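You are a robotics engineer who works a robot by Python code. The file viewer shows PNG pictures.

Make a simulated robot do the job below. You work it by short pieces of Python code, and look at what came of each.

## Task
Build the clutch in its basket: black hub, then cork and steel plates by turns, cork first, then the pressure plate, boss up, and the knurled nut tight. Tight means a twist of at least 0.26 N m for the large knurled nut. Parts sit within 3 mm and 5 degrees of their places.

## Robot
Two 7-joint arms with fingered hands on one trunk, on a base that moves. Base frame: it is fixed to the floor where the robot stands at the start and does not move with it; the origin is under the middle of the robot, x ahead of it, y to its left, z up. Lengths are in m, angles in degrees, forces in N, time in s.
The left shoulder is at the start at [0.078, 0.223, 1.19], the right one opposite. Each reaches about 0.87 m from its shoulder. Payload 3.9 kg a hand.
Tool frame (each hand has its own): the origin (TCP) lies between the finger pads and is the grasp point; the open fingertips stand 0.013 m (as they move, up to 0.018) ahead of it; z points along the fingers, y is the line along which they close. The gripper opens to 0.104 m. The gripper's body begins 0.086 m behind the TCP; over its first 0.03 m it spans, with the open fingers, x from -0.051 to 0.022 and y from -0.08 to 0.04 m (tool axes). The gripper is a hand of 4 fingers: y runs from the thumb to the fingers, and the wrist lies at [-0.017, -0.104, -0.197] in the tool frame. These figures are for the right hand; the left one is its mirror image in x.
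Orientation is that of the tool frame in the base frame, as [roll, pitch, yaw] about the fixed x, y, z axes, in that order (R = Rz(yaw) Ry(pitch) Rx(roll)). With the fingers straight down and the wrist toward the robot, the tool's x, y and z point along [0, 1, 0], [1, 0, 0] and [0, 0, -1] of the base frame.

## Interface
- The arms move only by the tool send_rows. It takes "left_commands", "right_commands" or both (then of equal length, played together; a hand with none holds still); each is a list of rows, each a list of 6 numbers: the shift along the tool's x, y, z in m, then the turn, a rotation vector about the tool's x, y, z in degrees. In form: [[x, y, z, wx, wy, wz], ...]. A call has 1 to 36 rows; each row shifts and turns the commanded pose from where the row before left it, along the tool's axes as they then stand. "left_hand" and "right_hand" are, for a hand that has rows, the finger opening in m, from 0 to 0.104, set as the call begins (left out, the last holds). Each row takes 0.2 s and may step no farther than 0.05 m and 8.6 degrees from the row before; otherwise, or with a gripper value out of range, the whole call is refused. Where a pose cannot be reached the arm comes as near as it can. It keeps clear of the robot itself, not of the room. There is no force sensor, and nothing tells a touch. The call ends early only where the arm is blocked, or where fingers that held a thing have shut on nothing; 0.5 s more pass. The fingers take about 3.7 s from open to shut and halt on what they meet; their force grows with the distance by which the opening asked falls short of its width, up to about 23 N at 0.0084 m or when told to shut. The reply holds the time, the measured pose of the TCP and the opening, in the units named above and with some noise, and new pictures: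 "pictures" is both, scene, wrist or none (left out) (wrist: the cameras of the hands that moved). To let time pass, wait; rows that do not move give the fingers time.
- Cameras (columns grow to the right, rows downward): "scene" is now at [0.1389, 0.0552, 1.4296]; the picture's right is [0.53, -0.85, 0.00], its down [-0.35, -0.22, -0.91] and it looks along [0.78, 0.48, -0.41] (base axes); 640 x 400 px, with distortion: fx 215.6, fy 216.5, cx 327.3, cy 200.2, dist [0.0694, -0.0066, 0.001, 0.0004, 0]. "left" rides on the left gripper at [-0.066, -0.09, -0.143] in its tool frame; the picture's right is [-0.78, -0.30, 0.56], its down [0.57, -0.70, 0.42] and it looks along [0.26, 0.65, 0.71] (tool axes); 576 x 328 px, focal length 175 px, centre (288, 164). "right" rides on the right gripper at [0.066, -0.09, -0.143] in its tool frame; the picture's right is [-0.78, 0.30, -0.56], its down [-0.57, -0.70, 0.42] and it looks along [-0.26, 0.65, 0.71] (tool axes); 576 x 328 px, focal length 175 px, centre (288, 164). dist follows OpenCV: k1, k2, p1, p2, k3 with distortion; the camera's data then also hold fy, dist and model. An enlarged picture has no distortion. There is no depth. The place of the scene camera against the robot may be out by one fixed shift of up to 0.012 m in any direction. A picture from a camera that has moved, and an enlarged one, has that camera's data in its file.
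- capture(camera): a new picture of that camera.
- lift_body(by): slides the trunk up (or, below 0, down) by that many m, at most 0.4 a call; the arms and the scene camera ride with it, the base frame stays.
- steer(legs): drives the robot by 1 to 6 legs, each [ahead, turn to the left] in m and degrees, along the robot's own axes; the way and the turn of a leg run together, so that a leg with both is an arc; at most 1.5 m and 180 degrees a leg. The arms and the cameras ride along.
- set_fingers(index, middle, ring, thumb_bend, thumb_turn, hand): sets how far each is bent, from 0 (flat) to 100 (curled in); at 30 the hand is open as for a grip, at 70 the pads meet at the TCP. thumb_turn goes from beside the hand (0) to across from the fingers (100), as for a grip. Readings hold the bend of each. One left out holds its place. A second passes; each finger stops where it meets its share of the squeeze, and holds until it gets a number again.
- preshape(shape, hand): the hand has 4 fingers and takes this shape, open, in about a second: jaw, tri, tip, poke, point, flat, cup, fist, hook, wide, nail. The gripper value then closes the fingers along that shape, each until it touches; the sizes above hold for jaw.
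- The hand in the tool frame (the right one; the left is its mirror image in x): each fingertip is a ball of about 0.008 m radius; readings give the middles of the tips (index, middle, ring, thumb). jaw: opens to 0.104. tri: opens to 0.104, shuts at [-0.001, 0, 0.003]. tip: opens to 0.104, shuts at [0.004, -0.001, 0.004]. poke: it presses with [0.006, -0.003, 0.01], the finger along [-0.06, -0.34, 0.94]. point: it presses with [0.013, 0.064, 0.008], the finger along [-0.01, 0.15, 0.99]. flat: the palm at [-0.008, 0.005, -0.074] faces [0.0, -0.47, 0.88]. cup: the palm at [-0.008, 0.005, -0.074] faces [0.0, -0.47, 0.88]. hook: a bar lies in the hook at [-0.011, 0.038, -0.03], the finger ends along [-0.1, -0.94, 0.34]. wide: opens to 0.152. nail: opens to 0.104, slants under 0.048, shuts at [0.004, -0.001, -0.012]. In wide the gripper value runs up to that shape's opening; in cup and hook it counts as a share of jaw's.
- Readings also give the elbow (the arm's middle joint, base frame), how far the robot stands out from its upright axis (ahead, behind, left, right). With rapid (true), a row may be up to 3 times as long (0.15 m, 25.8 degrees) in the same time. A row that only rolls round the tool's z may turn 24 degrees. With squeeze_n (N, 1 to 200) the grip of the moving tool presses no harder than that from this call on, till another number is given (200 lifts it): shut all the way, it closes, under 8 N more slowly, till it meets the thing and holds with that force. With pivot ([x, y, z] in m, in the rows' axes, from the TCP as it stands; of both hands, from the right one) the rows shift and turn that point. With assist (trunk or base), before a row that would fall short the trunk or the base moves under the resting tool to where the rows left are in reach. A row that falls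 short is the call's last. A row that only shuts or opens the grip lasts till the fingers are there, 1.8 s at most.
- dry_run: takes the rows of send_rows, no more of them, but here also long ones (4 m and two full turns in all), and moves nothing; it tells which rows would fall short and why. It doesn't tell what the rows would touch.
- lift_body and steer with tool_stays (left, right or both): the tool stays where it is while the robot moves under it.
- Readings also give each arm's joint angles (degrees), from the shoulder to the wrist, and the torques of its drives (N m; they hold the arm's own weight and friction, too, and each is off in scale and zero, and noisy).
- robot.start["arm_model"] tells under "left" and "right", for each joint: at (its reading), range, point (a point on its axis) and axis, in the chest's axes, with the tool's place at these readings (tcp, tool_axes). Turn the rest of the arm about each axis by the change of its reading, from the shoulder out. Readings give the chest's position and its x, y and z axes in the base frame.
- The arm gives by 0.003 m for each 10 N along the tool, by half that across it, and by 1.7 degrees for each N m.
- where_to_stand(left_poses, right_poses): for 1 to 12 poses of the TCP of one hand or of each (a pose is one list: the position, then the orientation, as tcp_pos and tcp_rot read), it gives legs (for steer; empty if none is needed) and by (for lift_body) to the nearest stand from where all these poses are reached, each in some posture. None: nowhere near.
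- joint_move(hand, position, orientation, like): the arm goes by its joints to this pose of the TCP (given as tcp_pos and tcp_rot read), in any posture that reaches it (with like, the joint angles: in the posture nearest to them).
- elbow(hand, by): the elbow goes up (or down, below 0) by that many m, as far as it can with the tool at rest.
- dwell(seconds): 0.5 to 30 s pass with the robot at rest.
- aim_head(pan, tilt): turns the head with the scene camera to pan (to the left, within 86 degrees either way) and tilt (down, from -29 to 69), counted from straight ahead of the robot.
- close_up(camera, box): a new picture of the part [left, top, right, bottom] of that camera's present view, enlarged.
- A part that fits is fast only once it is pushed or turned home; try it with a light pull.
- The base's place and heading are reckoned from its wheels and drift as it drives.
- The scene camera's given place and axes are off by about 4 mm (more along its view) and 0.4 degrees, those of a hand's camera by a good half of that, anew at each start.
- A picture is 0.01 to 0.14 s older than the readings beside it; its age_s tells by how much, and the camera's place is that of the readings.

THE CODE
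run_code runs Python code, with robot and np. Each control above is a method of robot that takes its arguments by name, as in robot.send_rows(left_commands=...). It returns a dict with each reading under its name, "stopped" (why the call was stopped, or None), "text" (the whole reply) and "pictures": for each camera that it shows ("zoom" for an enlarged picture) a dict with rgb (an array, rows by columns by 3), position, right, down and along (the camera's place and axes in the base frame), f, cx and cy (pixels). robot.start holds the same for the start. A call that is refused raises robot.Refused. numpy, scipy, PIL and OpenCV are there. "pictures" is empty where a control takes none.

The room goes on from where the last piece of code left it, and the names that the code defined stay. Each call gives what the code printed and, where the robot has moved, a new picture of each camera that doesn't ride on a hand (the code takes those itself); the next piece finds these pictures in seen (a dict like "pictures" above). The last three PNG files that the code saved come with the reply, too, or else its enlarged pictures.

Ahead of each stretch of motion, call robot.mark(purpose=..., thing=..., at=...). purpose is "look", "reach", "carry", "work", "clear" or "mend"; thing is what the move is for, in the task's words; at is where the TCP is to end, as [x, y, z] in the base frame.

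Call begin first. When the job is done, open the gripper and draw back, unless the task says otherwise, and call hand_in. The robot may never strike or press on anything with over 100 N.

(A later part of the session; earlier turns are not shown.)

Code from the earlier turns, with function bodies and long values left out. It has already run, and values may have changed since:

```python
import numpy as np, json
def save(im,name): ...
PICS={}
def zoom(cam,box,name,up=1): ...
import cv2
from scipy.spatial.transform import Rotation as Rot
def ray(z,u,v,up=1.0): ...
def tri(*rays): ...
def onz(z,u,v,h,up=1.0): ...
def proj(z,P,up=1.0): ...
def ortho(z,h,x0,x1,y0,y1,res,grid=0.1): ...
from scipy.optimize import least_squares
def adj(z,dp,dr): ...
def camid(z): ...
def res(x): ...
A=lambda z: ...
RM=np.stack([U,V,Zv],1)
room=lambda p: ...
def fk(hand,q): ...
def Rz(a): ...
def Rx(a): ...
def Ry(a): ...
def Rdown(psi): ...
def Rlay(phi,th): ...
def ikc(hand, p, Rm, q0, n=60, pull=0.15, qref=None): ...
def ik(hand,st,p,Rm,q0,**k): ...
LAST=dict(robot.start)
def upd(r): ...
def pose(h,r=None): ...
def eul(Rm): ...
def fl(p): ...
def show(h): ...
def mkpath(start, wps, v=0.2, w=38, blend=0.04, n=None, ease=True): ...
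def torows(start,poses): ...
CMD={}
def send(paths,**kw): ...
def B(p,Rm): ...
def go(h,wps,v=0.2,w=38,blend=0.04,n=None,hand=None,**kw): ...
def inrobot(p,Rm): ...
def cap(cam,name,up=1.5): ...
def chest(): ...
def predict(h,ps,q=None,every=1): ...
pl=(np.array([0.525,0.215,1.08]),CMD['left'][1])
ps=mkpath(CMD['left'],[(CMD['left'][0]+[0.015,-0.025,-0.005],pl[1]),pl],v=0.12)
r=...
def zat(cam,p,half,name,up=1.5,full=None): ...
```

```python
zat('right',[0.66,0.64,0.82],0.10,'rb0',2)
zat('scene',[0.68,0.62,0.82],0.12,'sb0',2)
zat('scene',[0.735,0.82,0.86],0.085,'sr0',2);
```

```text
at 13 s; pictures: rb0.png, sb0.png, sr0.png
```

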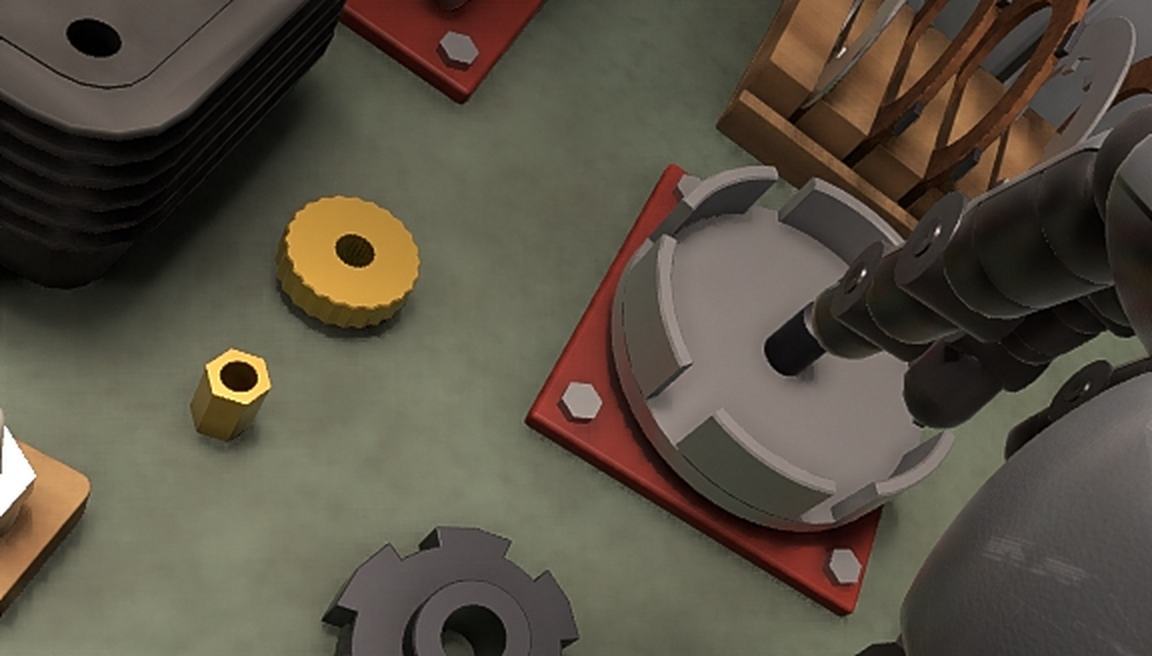

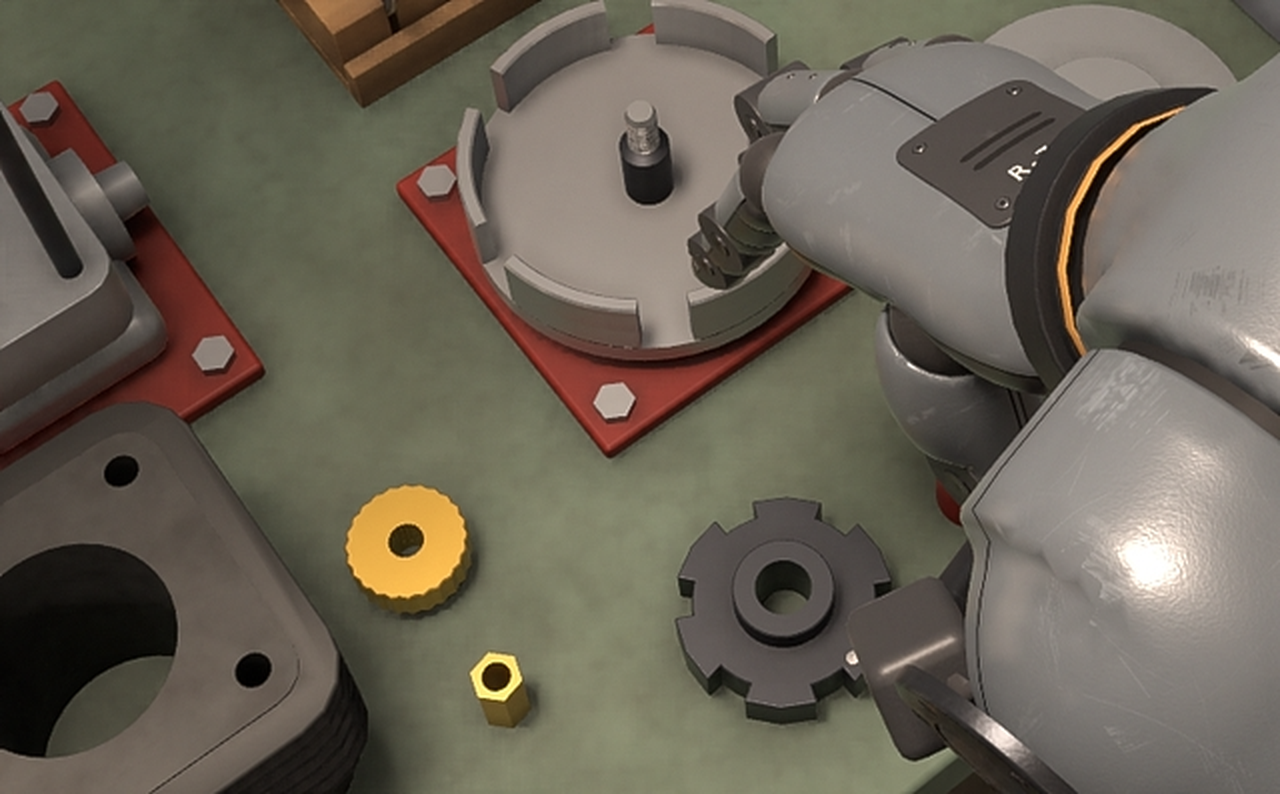

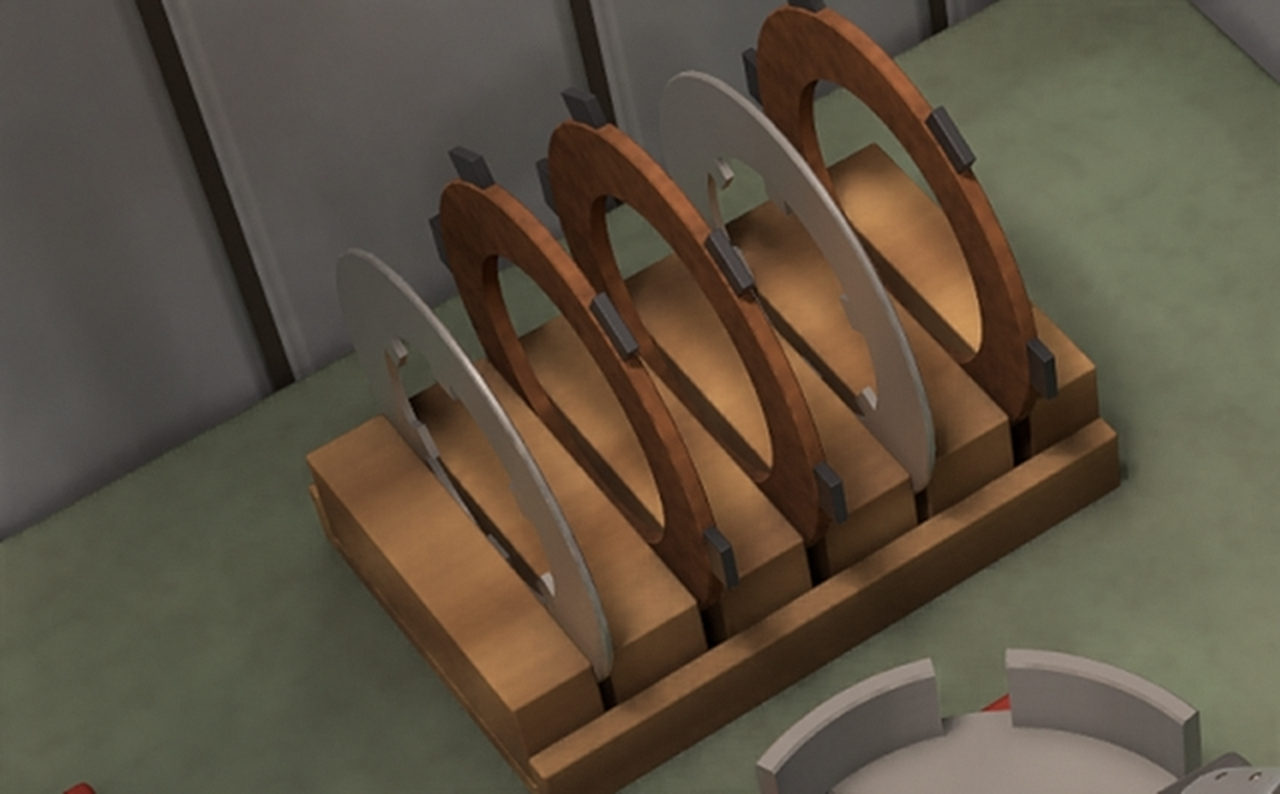

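```python
for n,c in dict(z1='scene0',z2='scene0',z3='right',z5='right',z4='left').items(): PICS[n]['cam']=c;PICS[n]['grp']='start'+c;PICS[n]['old']=True
for n in('lb0','lh0'): PICS[n]['grp']='L1'
for n in('rb0','rh0'): PICS[n]['grp']='R1'
for n in('sb0','sr0'): PICS[n]['grp']='S1'
OBS=[]
def ob(pic,up,**k):
    for n,(u,v) in k.items(): OBS.append((pic,n,u,v,up))
ob('z2',1.5,stud=(340,89),bN=(319,296),bL=(163,161),bR=(496,221),pp=(664,174),hub=(480,400),cap=(622,309),brass=(266,424),cy1=(134,319),cy2=(21,208))
ob('z4',1.5,stud=(368,219),bN=(478,313),bL=(333,360),bR=(482,194),pp=(505,91),hub=(615,249),cap=(611,134),brass=(564,379),cy1=(484,405),cy2=(353,441))
ob('z5',1.5,stud=(414,111),bN=(348,257),bL=(264,112),bR=(508,246),pp=(632,255),hub=(430,368),cap=(551,337),brass=(249,342),cy1=(110,233),cy2=(34,97),nut=(203,263))
ob('lb0',2,stud=(523,242),bN=(803,517),bL=(309,468),sA=(538,65),sB=(467,68),sC=(822,385),sD=(791,424),sE=(585,494),sF=(502,484),sG=(742,133))
ob('rb0',2,bN=(582,401),bR=(846,566),nut=(355,250),brass=(238,376),cy1=(93,37),hub=(473,638),cb=(459,47),sC=(711,420),sD=(682,371),sE=(658,236))
ob('sb0',2,stud=(640,110),bN=(614,401),bL=(436,180),nut=(406,540),brass=(496,676),cy1=(253,669),cy2=(121,470),hub=(783,587),cb=(213,353),sC=(689,305),sD=(639,313),sE=(505,267))
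ob('rh0',2,hub=(663,319),h1=(598,121),h2=(730,146),h3=(796,198),h4=(851,320),h5=(845,406),h6=(769,521),h7=(688,564),h8=(540,552),h9=(461,496),h10=(402,354),h11=(417,261),h12=(513,150))
ob('lh0',2,hub=(731,251),h1=(384,239),h2=(381,161),h3=(476,72),h4=(589,51),h5=(803,85),h6=(933,147),h7=(1067,288),h8=(1076,380),h9=(962,478),h10=(829,493),h11=(602,441),h12=(483,372))
ob('sb0',2,h1=(756,502),h2=(821,503),h3=(856,524),h10=(676,619),h11=(678,578),h12=(716,522))
for n in ('rh0','lh0','sb0'):
    print(n,[(o[1],room(onz(PICS[n],o[2],o[3],0.813,2))[:2].round(3).tolist()) for o in OBS if o[0]==n and o[1][0]=='h'])
```

```text
rh0 [('hub', [0.669, 0.54]), ('h1', [0.647, 0.562]), ('h2', [0.666, 0.569]), ('h3', [0.679, 0.566]), ('h4', [0.695, 0.553]), ('h5', [0.699, 0.541]), ('h6', [0.696, 0.521]), ('h7', [0.687, 0.51]), ('h8', [0.668, 0.504]), ('h9', [0.655, 0.506]), ('h10', [0.64, 0.519]), ('h11', [0.635, 0.531]), ('h12', [0.639, 0.552])]
lh0 [('hub', [0.669, 0.533]), ('h1', [0.666, 0.568]), ('h2', [0.679, 0.566]), ('h3', [0.695, 0.553]), ('h4', [0.699, 0.541]), ('h5', [0.696, 0.521]), ('h6', [0.687, 0.511]), ('h7', [0.668, 0.504]), ('h8', [0.656, 0.506]), ('h9', [0.64, 0.519]), ('h10', [0.636, 0.531]), ('h11', [0.639, 0.551]), ('h12', [0.647, 0.561])]
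sb0 [('hub', [0.675, 0.546]), ('h1', [0.685, 0.573]), ('h2', [0.701, 0.56]), ('h3', [0.705, 0.548]), ('h10', [0.645, 0.558]), ('h11', [0.653, 0.568]), ('h12', [0.672, 0.575])]
at 13 s; pictures: none, as the robot has not moved
```

```python
def ren(o):
    sh={'lh0':1,'sb0':2}.get(o[0],0)
    if o[1][0]=='h' and o[1]!='hub': return (o[0],'h%d'%((int(o[1][1:])-1+sh)%12+1))+o[2:]
    return o
OBS=[ren(o) for o in OBS]
CAL={c:np.zeros(6) for c in('left','right','scene','scene0')}
def camR(z): return np.stack([z['right'],z['down'],z['along']],1)
def cor(z,c=None,g=None,drift=None):
    c=CAL[z['cam']] if c is None else c
    Rc=camR(z);Uu,_,Vt=np.linalg.svd(Rc);Rc=Uu@Vt
    p=np.array(z['position'])+Rc@c[:3];Rc=Rc@Rot.from_rotvec(c[3:]).as_matrix()
    if g is not None: p=p+g[:3];Rc=Rot.from_rotvec(g[3:]).as_matrix()@Rc
    if drift is not None and z.get('old'):
        Rd=Rot.from_rotvec([0,0,drift[2]]).as_matrix();c0=np.array([0.9,0.2,0]);p=Rd@(p-c0)+c0+[drift[0],drift[1],0];Rc=Rd@Rc
    o=dict(z);o['position']=p;o['right'],o['down'],o['along']=Rc.T;return o
PT={};GRP={}
def bundle(verbose=True):
    from collections import Counter
    cnt=Counter(o[1] for o in OBS);obs=[o for o in OBS if cnt[o[1]]>1]
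    names=sorted({o[1] for o in obs});grps=sorted({PICS[o[0]]['grp'] for o in obs});cams=list(CAL);pics=sorted({o[0] for o in obs})
    P0=np.array([tri(*[ray(PICS[o[0]],*o[2:]) for o in obs if o[1]==n])[0] for n in names])
    byp={p:[o for o in obs if o[0]==p] for p in pics};nc=6*len(cams);ng=6*len(grps)
    def res(x):
        C=x[:nc].reshape(-1,6);G=x[nc:nc+ng].reshape(-1,6);dr=x[nc+ng:nc+ng+3];P=x[nc+ng+3:].reshape(-1,3);r=[]
        for p in pics:
            z=PICS[p];zz=cor(z,C[cams.index(z['cam'])],G[grps.index(z['grp'])],dr);oo=byp[p]
            r.append(((proj(zz,P[[names.index(o[1]) for o in oo]],oo[0][4])-[o[2:4] for o in oo])/1.2).ravel())
        for c,v in zip(cams,C): r.append(v/([0.007]*3+[0.005]*3 if 'scene' in c else [0.002]*3+[0.003]*3))
        r.append((G/([0.0003]*3+[0.001]*3)).ravel());r.append(dr/0.02)
        return np.concatenate(r)
    s=least_squares(res,np.r_[np.zeros(nc+ng+3),P0.ravel()],x_scale=0.001,loss='soft_l1',f_scale=2)
    x=s.x
    for c,v in zip(cams,x[:nc].reshape(-1,6)): CAL[c]=v;print(c,(v[:3]*1000).round(1),np.degrees(v[3:]).round(2))
    for g,v in zip(grps,x[nc:nc+ng].reshape(-1,6)): GRP[g]=v
    global DRIFT;DRIFT=x[nc+ng:nc+ng+3];print('drift',DRIFT)
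    for n,p in zip(names,x[nc+ng+3:].reshape(-1,3)):
        PT[n]=p
        if verbose: print(n,room(p))
    oo=[o for p in pics for o in byp[p]];e=np.linalg.norm(s.fun[:2*len(oo)].reshape(-1,2),axis=1)*1.2
    print('rms',np.sqrt((e**2).mean()),[(o[0],o[1],round(v,1)) for o,v in zip(oo,e) if v>2.5])
bundle()
```

```text
left [-0.5 -1.6 -1.7] [0.1  0.01 0.01]
right [-0.2  1.5  1.8] [-0.08 -0.   -0.21]
scene [ 2.7  4.7 -4.1] [-0.24 -0.03  0.18]
scene0 [ 3.6  4.6 -6.3] [-0.12 -0.08  0.13]
drift [ 0.0079 -0.0041 -0.0087]
bL [0.6694 0.7214 0.8113]
bN [0.6681 0.6195 0.8106]
bR [0.7702 0.6181 0.8107]
brass [0.5883 0.565  0.8229]
cap [0.7346 0.5278 0.8444]
cb [0.5793 0.7111 0.8129]
cy1 [0.5337 0.5836 0.8835]
cy2 [0.5348 0.6543 0.8837]
h1 [0.6485 0.5597 0.8137]
h10 [0.6412 0.5175 0.8136]
h11 [0.6368 0.5296 0.813 ]
h12 [0.6402 0.5497 0.8137]
h2 [0.6676 0.5665 0.8139]
h3 [0.6804 0.5644 0.8134]
h4 [0.6961 0.5515 0.8132]
h5 [0.7005 0.5392 0.8135]
h6 [0.6968 0.5192 0.8134]
h7 [0.6887 0.5093 0.8133]
h8 [0.6695 0.5024 0.8137]
h9 [0.6568 0.5045 0.8135]
hub [0.6686 0.5345 0.8227]
nut [0.5917 0.6189 0.8163]
pp [0.857  0.6011 0.8143]
sC [0.697  0.6162 0.8425]
sD [0.6833 0.6234 0.8442]
sE [0.6612 0.6626 0.8437]
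stud [0.7199 0.67   0.8657]
rms 2.0296452680485415 [('lb0', 'sC', np.float64(16.4)), ('lb0', 'sE', np.float64(4.6)), ('rb0', 'sC', np.float64(4.1)), ('rb0', 'sE', np.float64(3.7))]
at 13 s; pictures: none, as the robot has not moved
```

```python
OBS=[o for o in OBS if o[1] not in('sC','sE')]
bundle(False)
from scipy.ndimage import map_coordinates,gaussian_filter
def CZ(n):
    z=PICS[n];return cor(z,None,GRP.get(z.get('grp')),DRIFT)
def circ(c,r,a0=0,a1=360,n=None,Rm=None):
    n=n or max(4,int(abs(a1-a0)/6));t=np.radians(np.linspace(a0,a1,n))
    P=np.stack([r*np.cos(t),r*np.sin(t),0*t],1)
    return (P if Rm is None else P@Rm.T)+np.array(c)
def seg(a,b,n=6): return np.linspace(np.array(a,float),np.array(b,float),n)
def rp(z,P,up=1): return proj(z,np.asarray(P)@RM.T,up)
def overlay(n,curves,name,up=2,crop=True):
    z=CZ(n);im=cv2.resize(z['rgb'].astype(np.uint8),None,fx=up,fy=up,interpolation=cv2.INTER_CUBIC)
    for c in curves:
        for p in rp(z,c,up):
            if np.all(np.abs(p)<5000): cv2.circle(im,(int(p[0]*16),int(p[1]*16)),14,(0,255,255),-1,cv2.LINE_AA,4)
    save(im,name+'.png');return im
def edgefit(model,x0,free=None,rng=(5,3,2,1.5),thr=3,verbose=True):
    # model(par dict) -> list of (picture, curve in room axes)
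    x=dict(x0);free=free or list(x);ZS={};IM={}
    for R_ in rng:
        tg=[]
        for n,c in model(x):
            if n not in ZS: ZS[n]=CZ(n);IM[n]=[gaussian_filter(ZS[n]['rgb'][...,k].astype(float),0.7) for k in range(3)]
            uv=rp(ZS[n],c);t=np.gradient(uv,axis=0);t/=np.linalg.norm(t,axis=1)[:,None]+1e-9;nn=np.stack([-t[:,1],t[:,0]],1)
            ss=np.arange(-R_-0.5,R_+0.51,0.125);Q=uv[:,None]+ss[None,:,None]*nn[:,None]
            g=np.sqrt(sum(np.gradient(map_coordinates(I,[Q[...,1],Q[...,0]],order=3,mode='nearest'),0.125,axis=1)**2 for I in IM[n])/3)
            k=g.argmax(1);H,W=IM[n][0].shape
            ok=(g.max(1)>thr)&(k>0)&(k<len(ss)-1)&(uv[:,0]>2)&(uv[:,0]<W-3)&(uv[:,1]>2)&(uv[:,1]<H-3)
            tg.append((uv+ss[k][:,None]*nn,nn,ok))
        def res(v):
            y=dict(x);y.update(zip(free,v))
            return np.concatenate([(((rp(ZS[n],c)-q)*nn).sum(1))[ok] for (n,c),(q,nn,ok) in zip(model(y),tg)])
        s=least_squares(res,[x[k] for k in free],x_scale='jac',loss='cauchy',f_scale=0.5);x.update(zip(free,s.x))
    if verbose: print({k:round(float(x[k]),4) for k in free},'n',len(s.fun),'med',np.median(np.abs(s.fun)).round(2))
    return x
def hubcurves(x,c=None,Rm=np.eye(3),lugs=range(6)):
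    c=np.array([x['u'],x['v'],x['z']]) if c is None else c   # centre of the boss top
    out=[circ([0,0,0],x['rb']),circ([0,0,0],x['rh'])]
    for k in lugs:
        a=x['a']+60*k;Q=Rz(a);h=-x['hb']
        out.append(circ([0,0,h],x['rr'],a-9,a+9,5))
        for sg in(-1,1):
            e=Rz(sg*x['wn'])@[x['rc'],0,h];m=Rz(sg*30)@[x['rm'],0,h];i=Rz(sg*x['wi'])@[x['rr'],0,h]
            out+= [seg(e,m,8)[1:-1]@Q.T,seg(i,e,6)[1:-1]@Q.T]
    return [p@Rm.T+c for p in out]
HUB=dict(u=0.6686,v=0.5345,z=0.8227,rb=0.014,rh=0.008,hb=0.0092,rr=0.0265,a=80,wn=11.6,wi=11.6,rc=0.0322,rm=0.0326)
HUB=edgefit(lambda x:[(n,c) for n in('rh0','lh0') for c in hubcurves(x)]+[(n,c) for n in('z2','z4','z5') for c in hubcurves(x)[:2]],HUB)
c=np.array([HUB['u'],HUB['v'],0])
ex=[circ(c+[0,0,HUB['z']-HUB['hb']],HUB['rb']),circ(c+[0,0,0.797],HUB['rh']),circ(c+[0,0,0.797],HUB['rc'])]
overlay('rh0',hubcurves(HUB)+ex,'a');overlay('z2',hubcurves(HUB)[:2]+ex,'b',2.5);
```

```text
left [-0.5 -1.5 -1.4] [0.12 0.   0.01]
right [-0.   1.5  1.8] [-0.06 -0.   -0.21]
scene [ 2.3  4.4 -4.5] [-0.24 -0.01  0.15]
scene0 [ 3.6  4.7 -6.6] [-0.1  -0.08  0.13]
drift [ 0.0077 -0.004  -0.0089]
rms 0.741479521883701 []
{'u': 0.6687, 'v': 0.5348, 'z': 0.8226, 'rb': 0.0145, 'rh': 0.0083, 'hb': 0.0091, 'rr': 0.0268, 'a': 80.1253, 'wn': 11.3334, 'wi': 11.5223, 'rc': 0.0323, 'rm': 0.0324} n 840 med 0.25
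at 13 s; pictures: a.png, b.png
```

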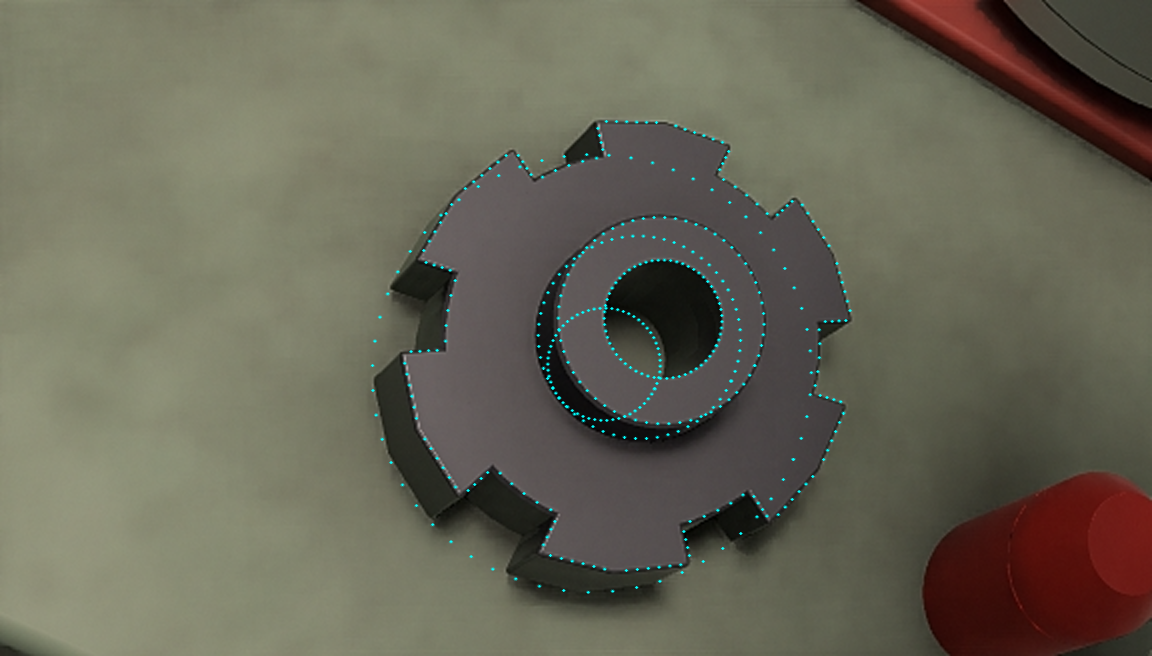

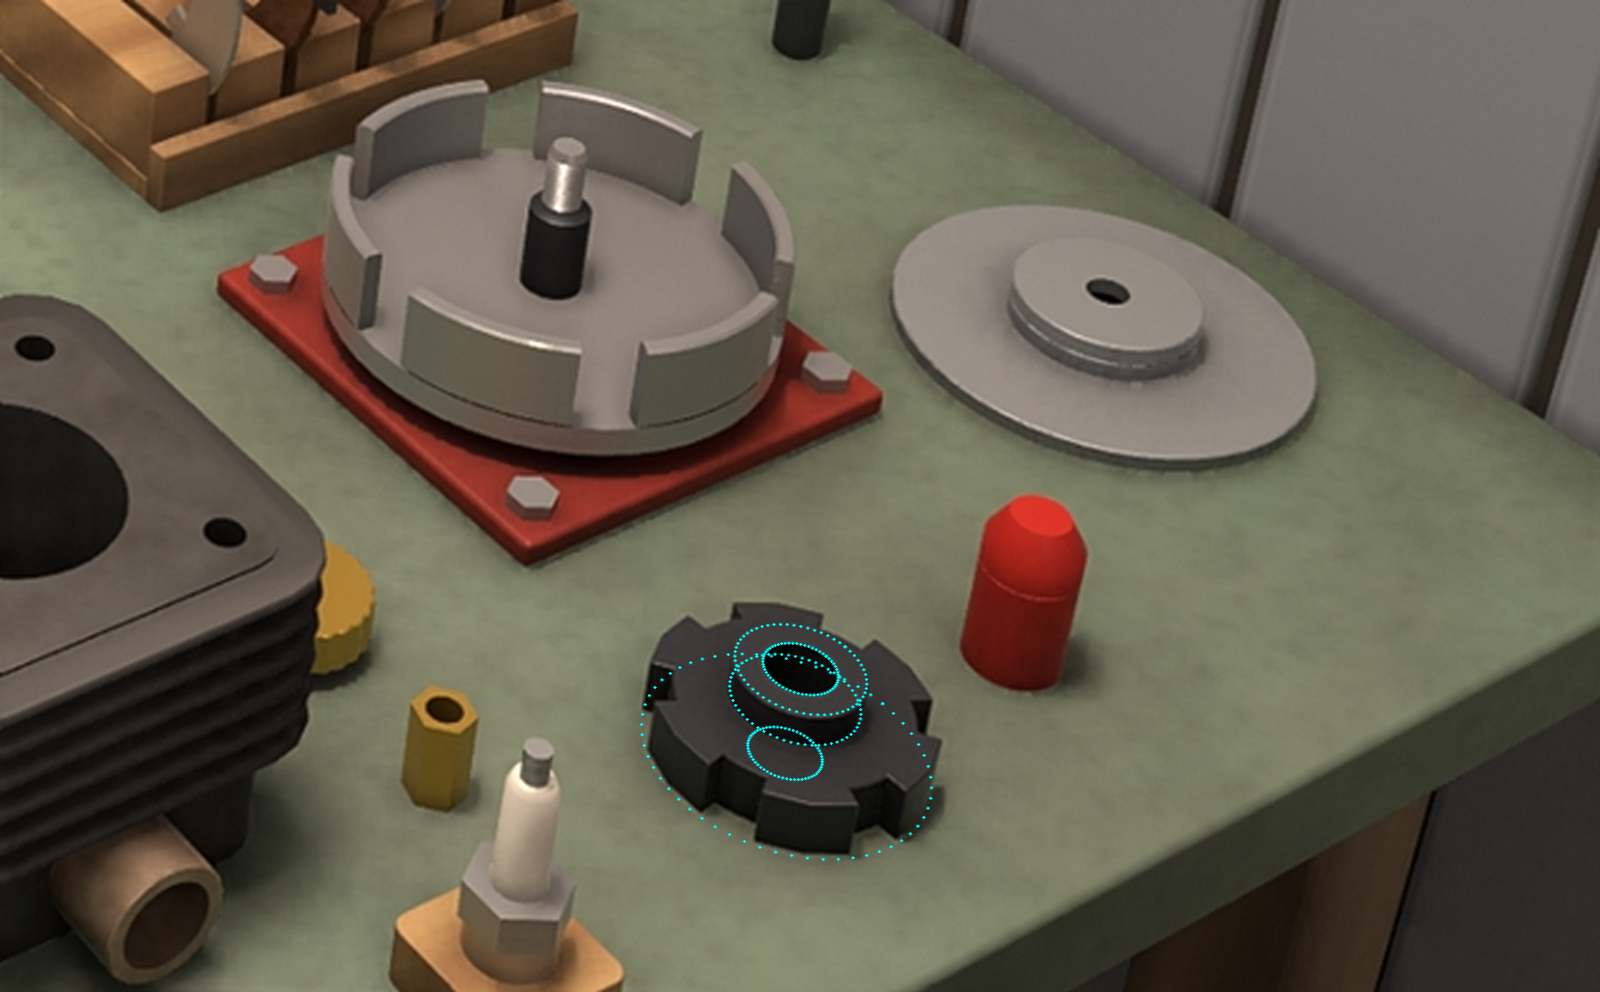

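```python
def camroom(n): return room(CZ(n)['position'])
def baskcurves(x,n,floor=True):
    c=np.array([x['u'],x['v'],0]);cp=camroom(n);az=np.degrees(np.arctan2(cp[1]-0.67,cp[0]-0.72));out=[]
    for k in range(6):
        a=x['a']+60*k;w=x['w'];near=np.cos(np.radians(60*k+30-az))
        out.append(circ(c+[0,0,x['zt']],x['ro'],a+w+2,a+60-w-2,14))
        if near>0.2: out.append(circ(c+[0,0,x['zt']-x['ch']],x['ri'],a+w+2,a+60-w-2,14))
        if near<-0.2 and floor: out.append(circ(c+[0,0,x['zf']],x['ri'],a+w+2,a+60-w-2,14))
        for sg in(-1,1):
            Q=Rz(a+sg*w)
            out.append(seg(Q@[x['ri'],0,x['zt']],Q@[x['ro'],0,x['zt']],5)[1:-1]+c)
            if floor and np.cos(np.radians(60*k-az))>0.6: out.append(seg(Q@[x['ro'],0,x['zf']],Q@[x['ro'],0,x['zt']],8)[1:-1]+c)
            if floor and np.cos(np.radians(60*k-az))<-0.6: out.append(seg(Q@[x['ri'],0,x['zf']],Q@[x['ri'],0,x['zt']],8)[1:-1]+c)
    if floor:
        out.append(circ(c+[0,0,x['zf']],x['rs'],az-80,az+80,14))
        for sg in(-90,90): out.append(seg(c+Rz(az+sg)@[x['rs'],0,x['zf']+0.002],c+Rz(az+sg)@[x['rs'],0,x['zf']+0.02],8))
    out.append(circ(c+[0,0,x['zs']],x['rt'],0,340,18))
    return out
BK=dict(u=0.7199,v=0.67,a=-0.5,w=7.2,zt=0.844,ro=0.06,ri=0.056,ch=0.0,zf=0.820,rs=0.0075,zs=0.8657,rt=0.004)
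BK=edgefit(lambda x:[(n,c) for n in('lb0','rb0','sb0','z2','z4','z5') for c in baskcurves(x,n)],BK,free=[k for k in BK if k!='ch'])
overlay('lb0',baskcurves(BK,'lb0'),'a');overlay('rb0',baskcurves(BK,'rb0'),'b',2.5)
zat('left',[0.745,0.82,0.87],0.085,'lr0',2)['grp']='L1'
```

```text
{'u': 0.7198, 'v': 0.6702, 'a': -0.7656, 'w': 7.9013, 'zt': 0.8462, 'ro': 0.0591, 'ri': 0.055, 'zf': 0.823, 'rs': 0.0079, 'zs': 0.8663, 'rt': 0.004} n 1503 med 0.38
at 13 s; pictures: a.png, b.png, lr0.png
```

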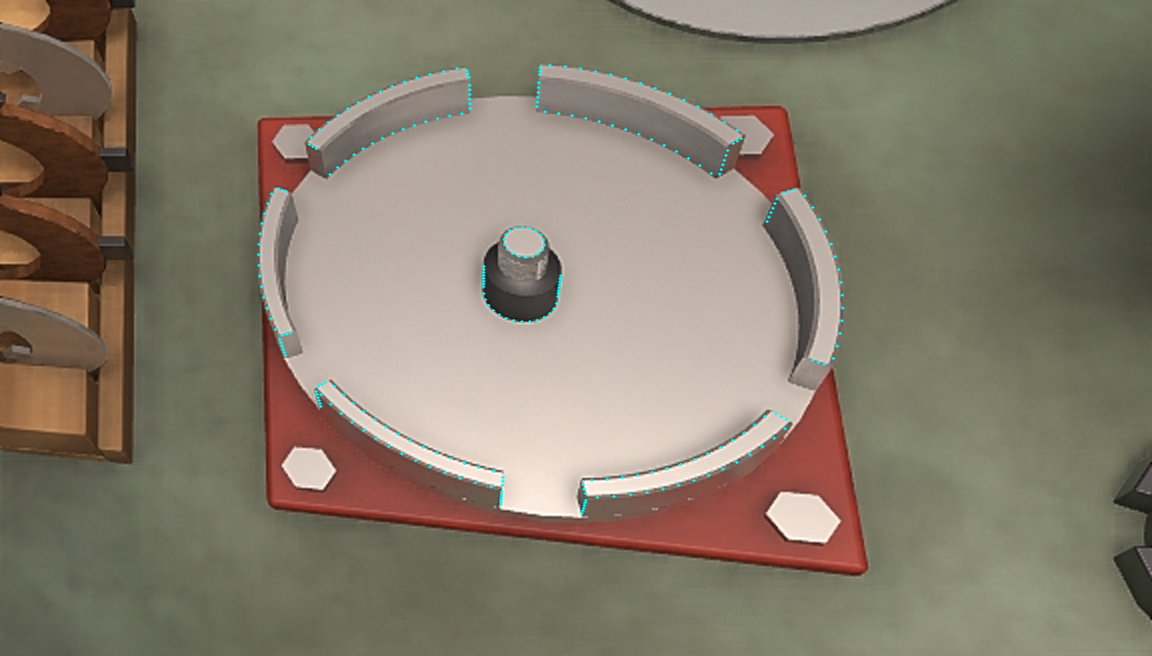

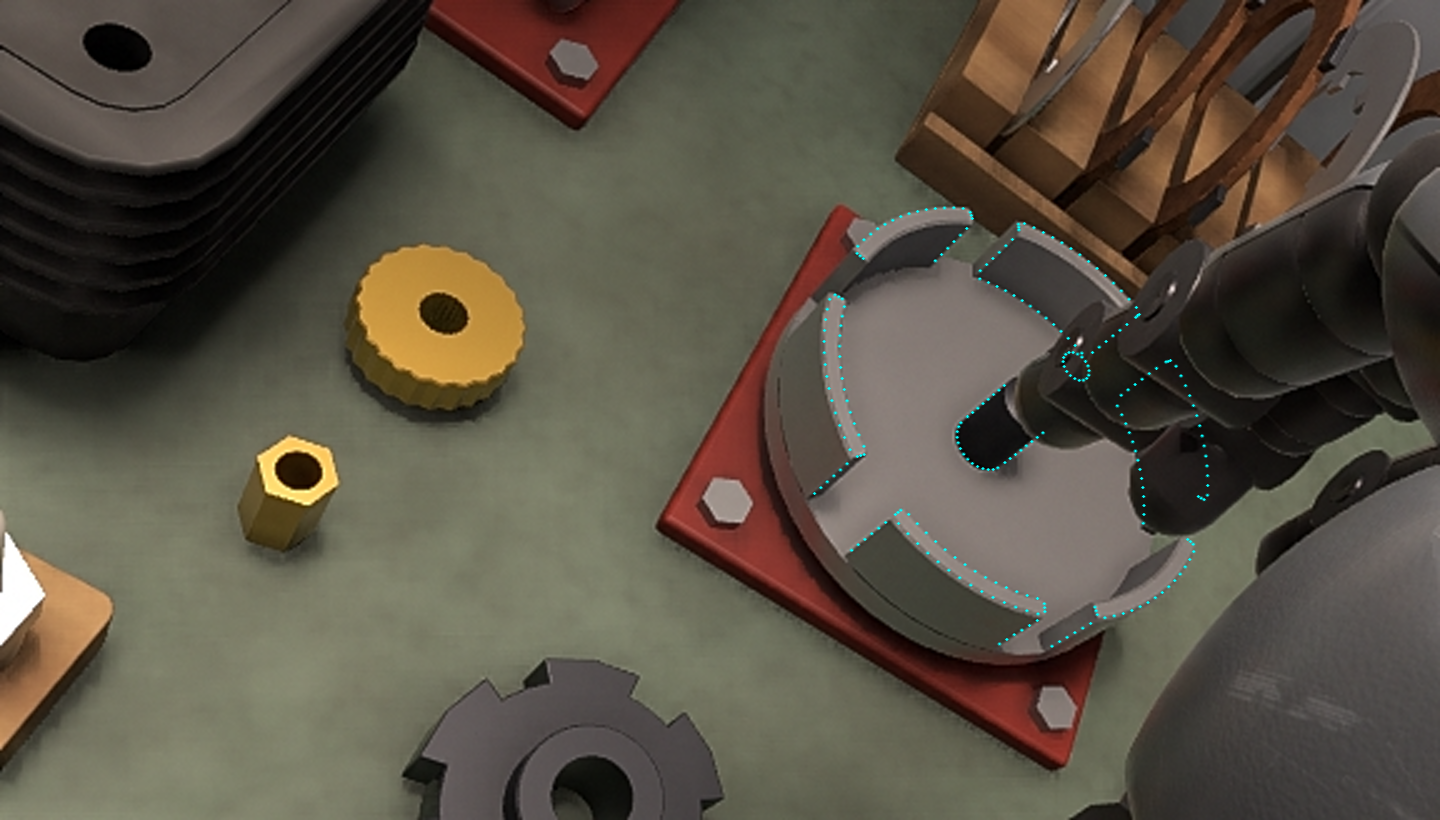

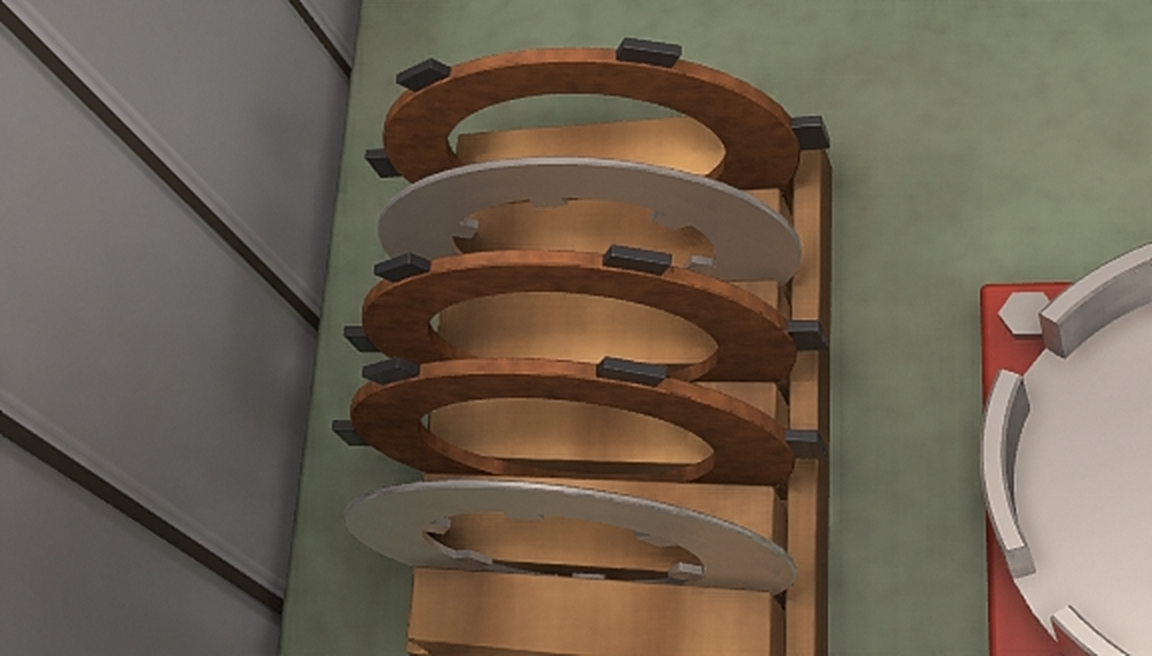

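```python
ph=B([0.6687,0.5348,0.85],Rdown(80.1))
robot.mark(purpose='reach',thing='black hub',at=fl(RM@[0.6687,0.5348,0.812]))
r=upd(robot.preshape(shape='tri',hand='right'));print(r['right_fingertips'],r['right_bend'])
print(robot.dry_run(right_commands=torows(CMD['right'],mkpath(CMD['right'],[ph])))['text'])
go('right',[B([0.671,0.532,0.90],Rdown(80.1)),ph],v=0.12,hand=0.078)
show('right');print(LAST['right_fingertips'],LAST['right_bend']);show('left');print(LAST['chest position'])
zat('right',[0.668,0.535,0.83],0.065,'rh1',2)['grp']='R2'
zat('left',[0.668,0.535,0.86],0.085,'lh1',2)['grp']='L2'
```

```text
[[0.0121, 0.0589, 0.0031], [-0.0107, 0.06, 0.0046], [-0.0309, -0.0067, -0.0516], [-0.0007, -0.0592, 0.0013]] [30.0, 30.0, 94.0, 30.0, 98.0]
every row is in reach
right fingertips at the last pose, as now bent (base frame): [[0.873, 0.19, 0.847], [0.891, 0.176, 0.846], [0.863, 0.112, 0.902], [0.806, 0.09, 0.849]]
right err mm(room) [-1.3 -0.5  0.1] deg [-0.23 -0.16  0.1 ]
right t 15.3 room [0.6674 0.5343 0.8501] base [0.844  0.1364 0.8501] [-179.8, 0.2, 140.7] gap 0.0772 
  q [2.2, 16.1, -59.6, 112.6, -5.4, -66.0, 25.8] elbow [0.685 0.087 1.003] tq [5.46, -3.45, 1.89, 9.85, -0.88, 1.03, 0.01]
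[[0.0109, 0.0463, 0.0032], [-0.0116, 0.0472, 0.0044], [-0.0297, -0.0071, -0.0525], [0.0001, -0.048, 0.0027]] [40.0, 40.0, 95.0, 41.0, 99.0]
left t 15.3 room [0.601  0.8004 1.1625] base [0.9172 0.4007 1.1625] [-180.0, 0.0, 95.4] gap 0.1037 
  q [19.0, 36.3, 9.7, 131.7, 41.3, -109.5, 18.4] elbow [0.314 0.653 1.083] tq [6.83, 5.55, 5.45, 4.95, -0.88, 0.83, 0.06]
[0.4864, -0.0096, 1.2879]
at 15 s; pictures: scene, rh1.png, lh1.png
```

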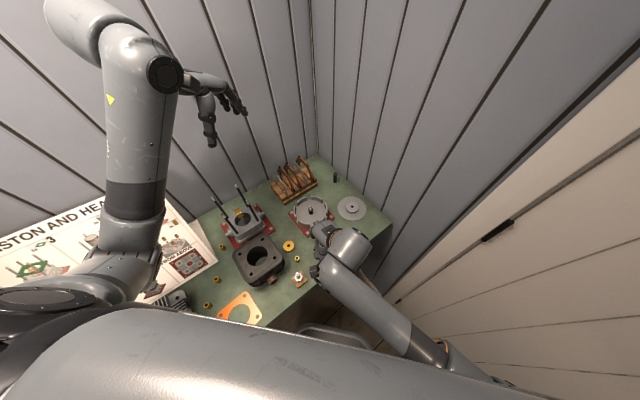

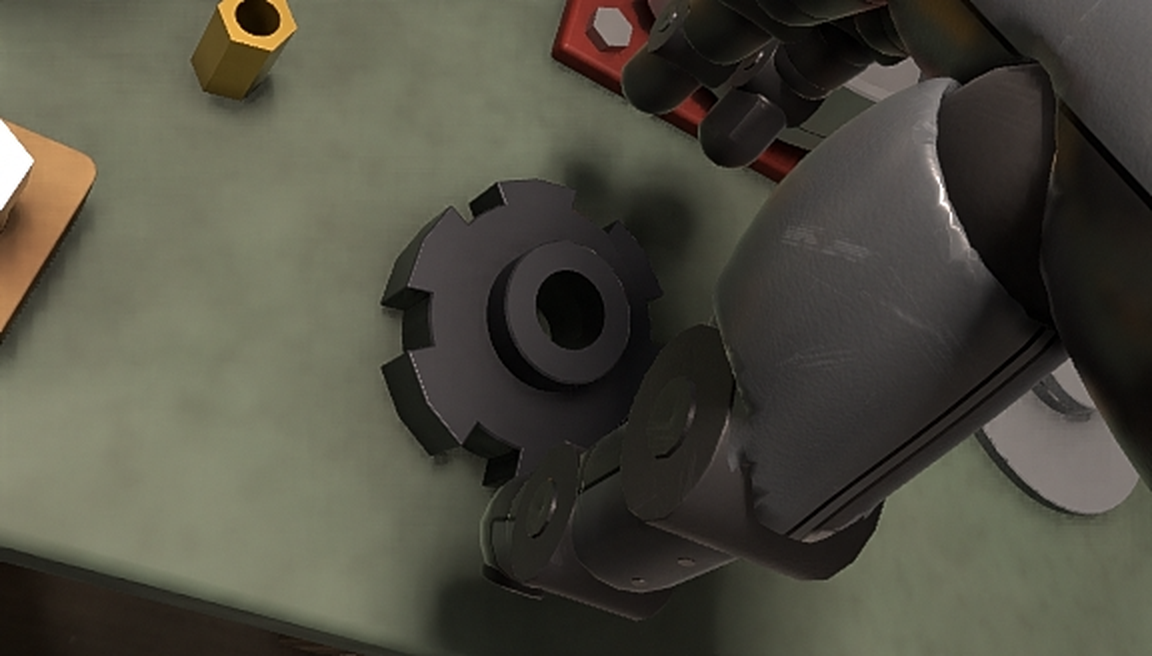

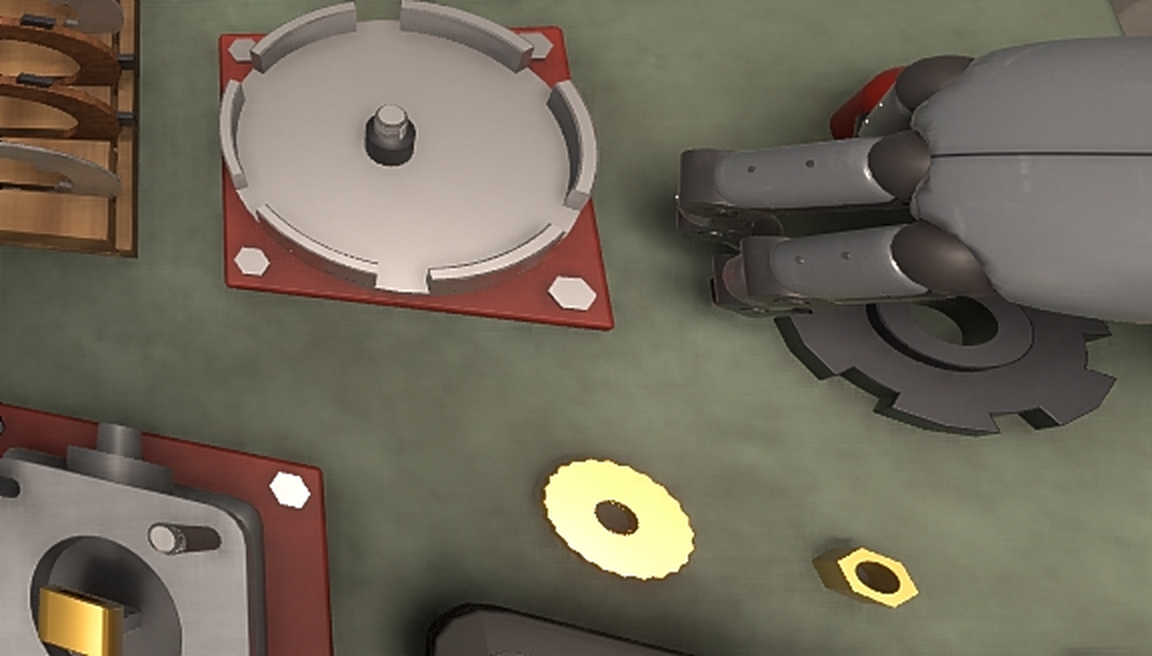

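```python
def toolroom(n,h=None):
    p,Rm=PICS[n]['tool'] if h is None else pose(h);return room(p),RM.T@Rm
def ball(n,c,r=0.008,a0=0,a1=360):
    d=c-camroom(n);d/=np.linalg.norm(d);a=np.cross(room(CZ(n)['down']),d);a/=np.linalg.norm(a);b=np.cross(d,a)
    return circ(c,r,a0,a1,24,np.stack([a,b,d],1))
def tipcurves(n,h):
    p,Rm=toolroom(n,h);return [ball(n,p+Rm@t) for t in np.array(LAST[h+'_fingertips'])]
H2=edgefit(lambda x:[('rh1',c) for c in hubcurves(x,lugs=[0,1,2])],HUB,free=['u','v','z','a'])
H2=edgefit(lambda x:[('rh1',c) for c in hubcurves(x,lugs=[0,1,2])],HUB,free=['u','v','a'])
overlay('rh1',hubcurves(HUB)+tipcurves('rh1','right'),'a')
z=zoom('right',[270,100,380,200],'rf1',2);z['cam']='right';z['tool']=pose('right')
def intool(n,u,v,ax,val,up=2):
    o,d=ray(CZ(n),u,v,up);p,Rm=PICS[n]['tool'];o=Rm.T@(o-p);d=Rm.T@d;return o+d*(val-o[ax])/d[ax]
print('index DIP',intool('rh1',668,25,0,0.021),'thumb IP',intool('rh1',541,508,0,0.0115),'thumb MCP',intool('rh1',670,418,0,0.013))
```

```text
{'u': 0.6686, 'v': 0.5342, 'z': 0.8242, 'a': 80.3704} n 192 med 0.25
{'u': 0.6693, 'v': 0.535, 'a': 80.5386} n 186 med 0.25
index DIP [ 0.021   0.0362 -0.021 ] thumb IP [ 0.0115 -0.0524 -0.0228] thumb MCP [ 0.013  -0.0457 -0.0507]
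at 15 s; pictures: a.png, rf1.png
```

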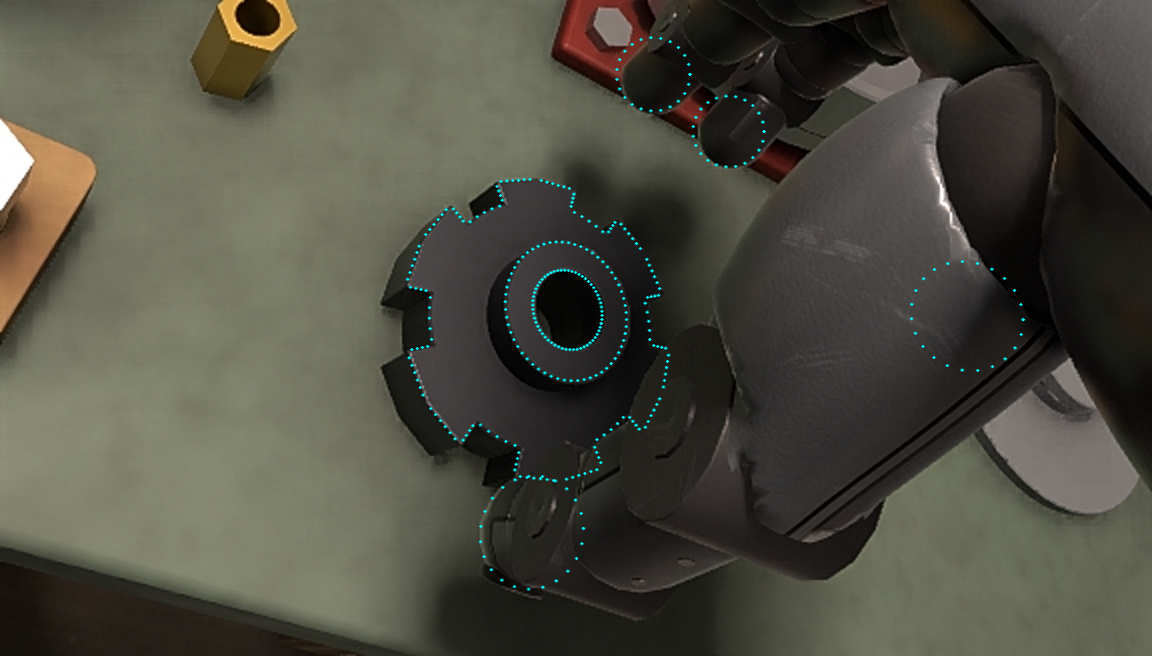

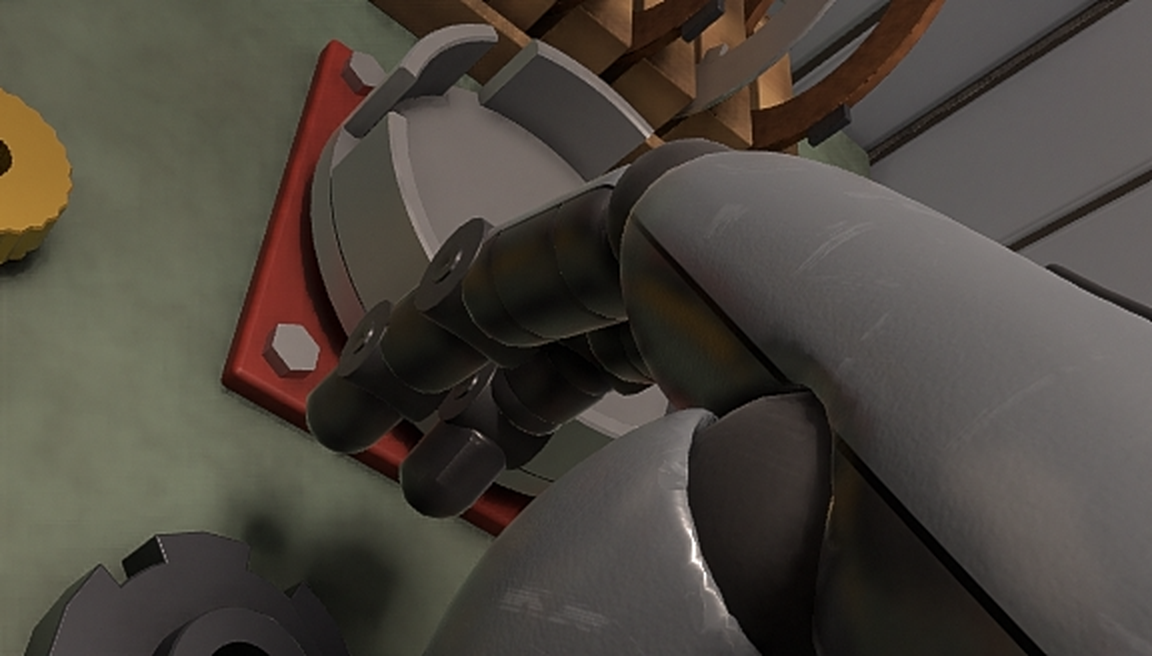

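```python
Rg=Rdown(80.4);pg=np.array([0.6692,0.5349,0.8125])+Rg@[0.0002,0.0015,0]
go('right',[B(pg+[0.0005,0.0002,0],Rg)],v=0.07)
r=upd(robot.send_rows(right_commands=[[0]*6],right_hand=0.0,squeeze_n=12))
show('right');print(LAST['right_fingertips'],LAST['right_bend'])
zat('right',[0.668,0.535,0.815],0.055,'rh2',2)
H2=edgefit(lambda x:[('rh2',c) for c in hubcurves(x,lugs=[0,1,2])],HUB,free=['u','v','z','a'])
overlay('rh2',hubcurves(H2)+tipcurves('rh2','right'),'rh2');
```

```text
right err mm(room) [-1.1 -0.1  1.3] deg [-0.33 -0.15 -0.2 ]
right t 18.3 room [0.6688 0.5364 0.8137] base [0.8462 0.1375 0.8137] [-179.7, 0.2, 140.7] gap 0.0534 
  q [1.6, 15.8, -59.9, 106.5, -6.5, -59.9, 26.6] elbow [0.681 0.085 1.003] tq [6.78, -4.75, 2.07, 10.05, -0.9, 1.03, -0.05]
[[0.0102, 0.0352, 0.0041], [-0.0109, 0.0339, 0.0032], [-0.0303, -0.0074, -0.059], [-0.0004, -0.0351, 0.0037]] [49.0, 50.0, 98.0, 50.0, 100.0]
{'u': 0.6687, 'v': 0.5338, 'z': 0.8231, 'a': 80.8325} n 152 med 0.26
at 18 s; pictures: scene, rh2.png
```

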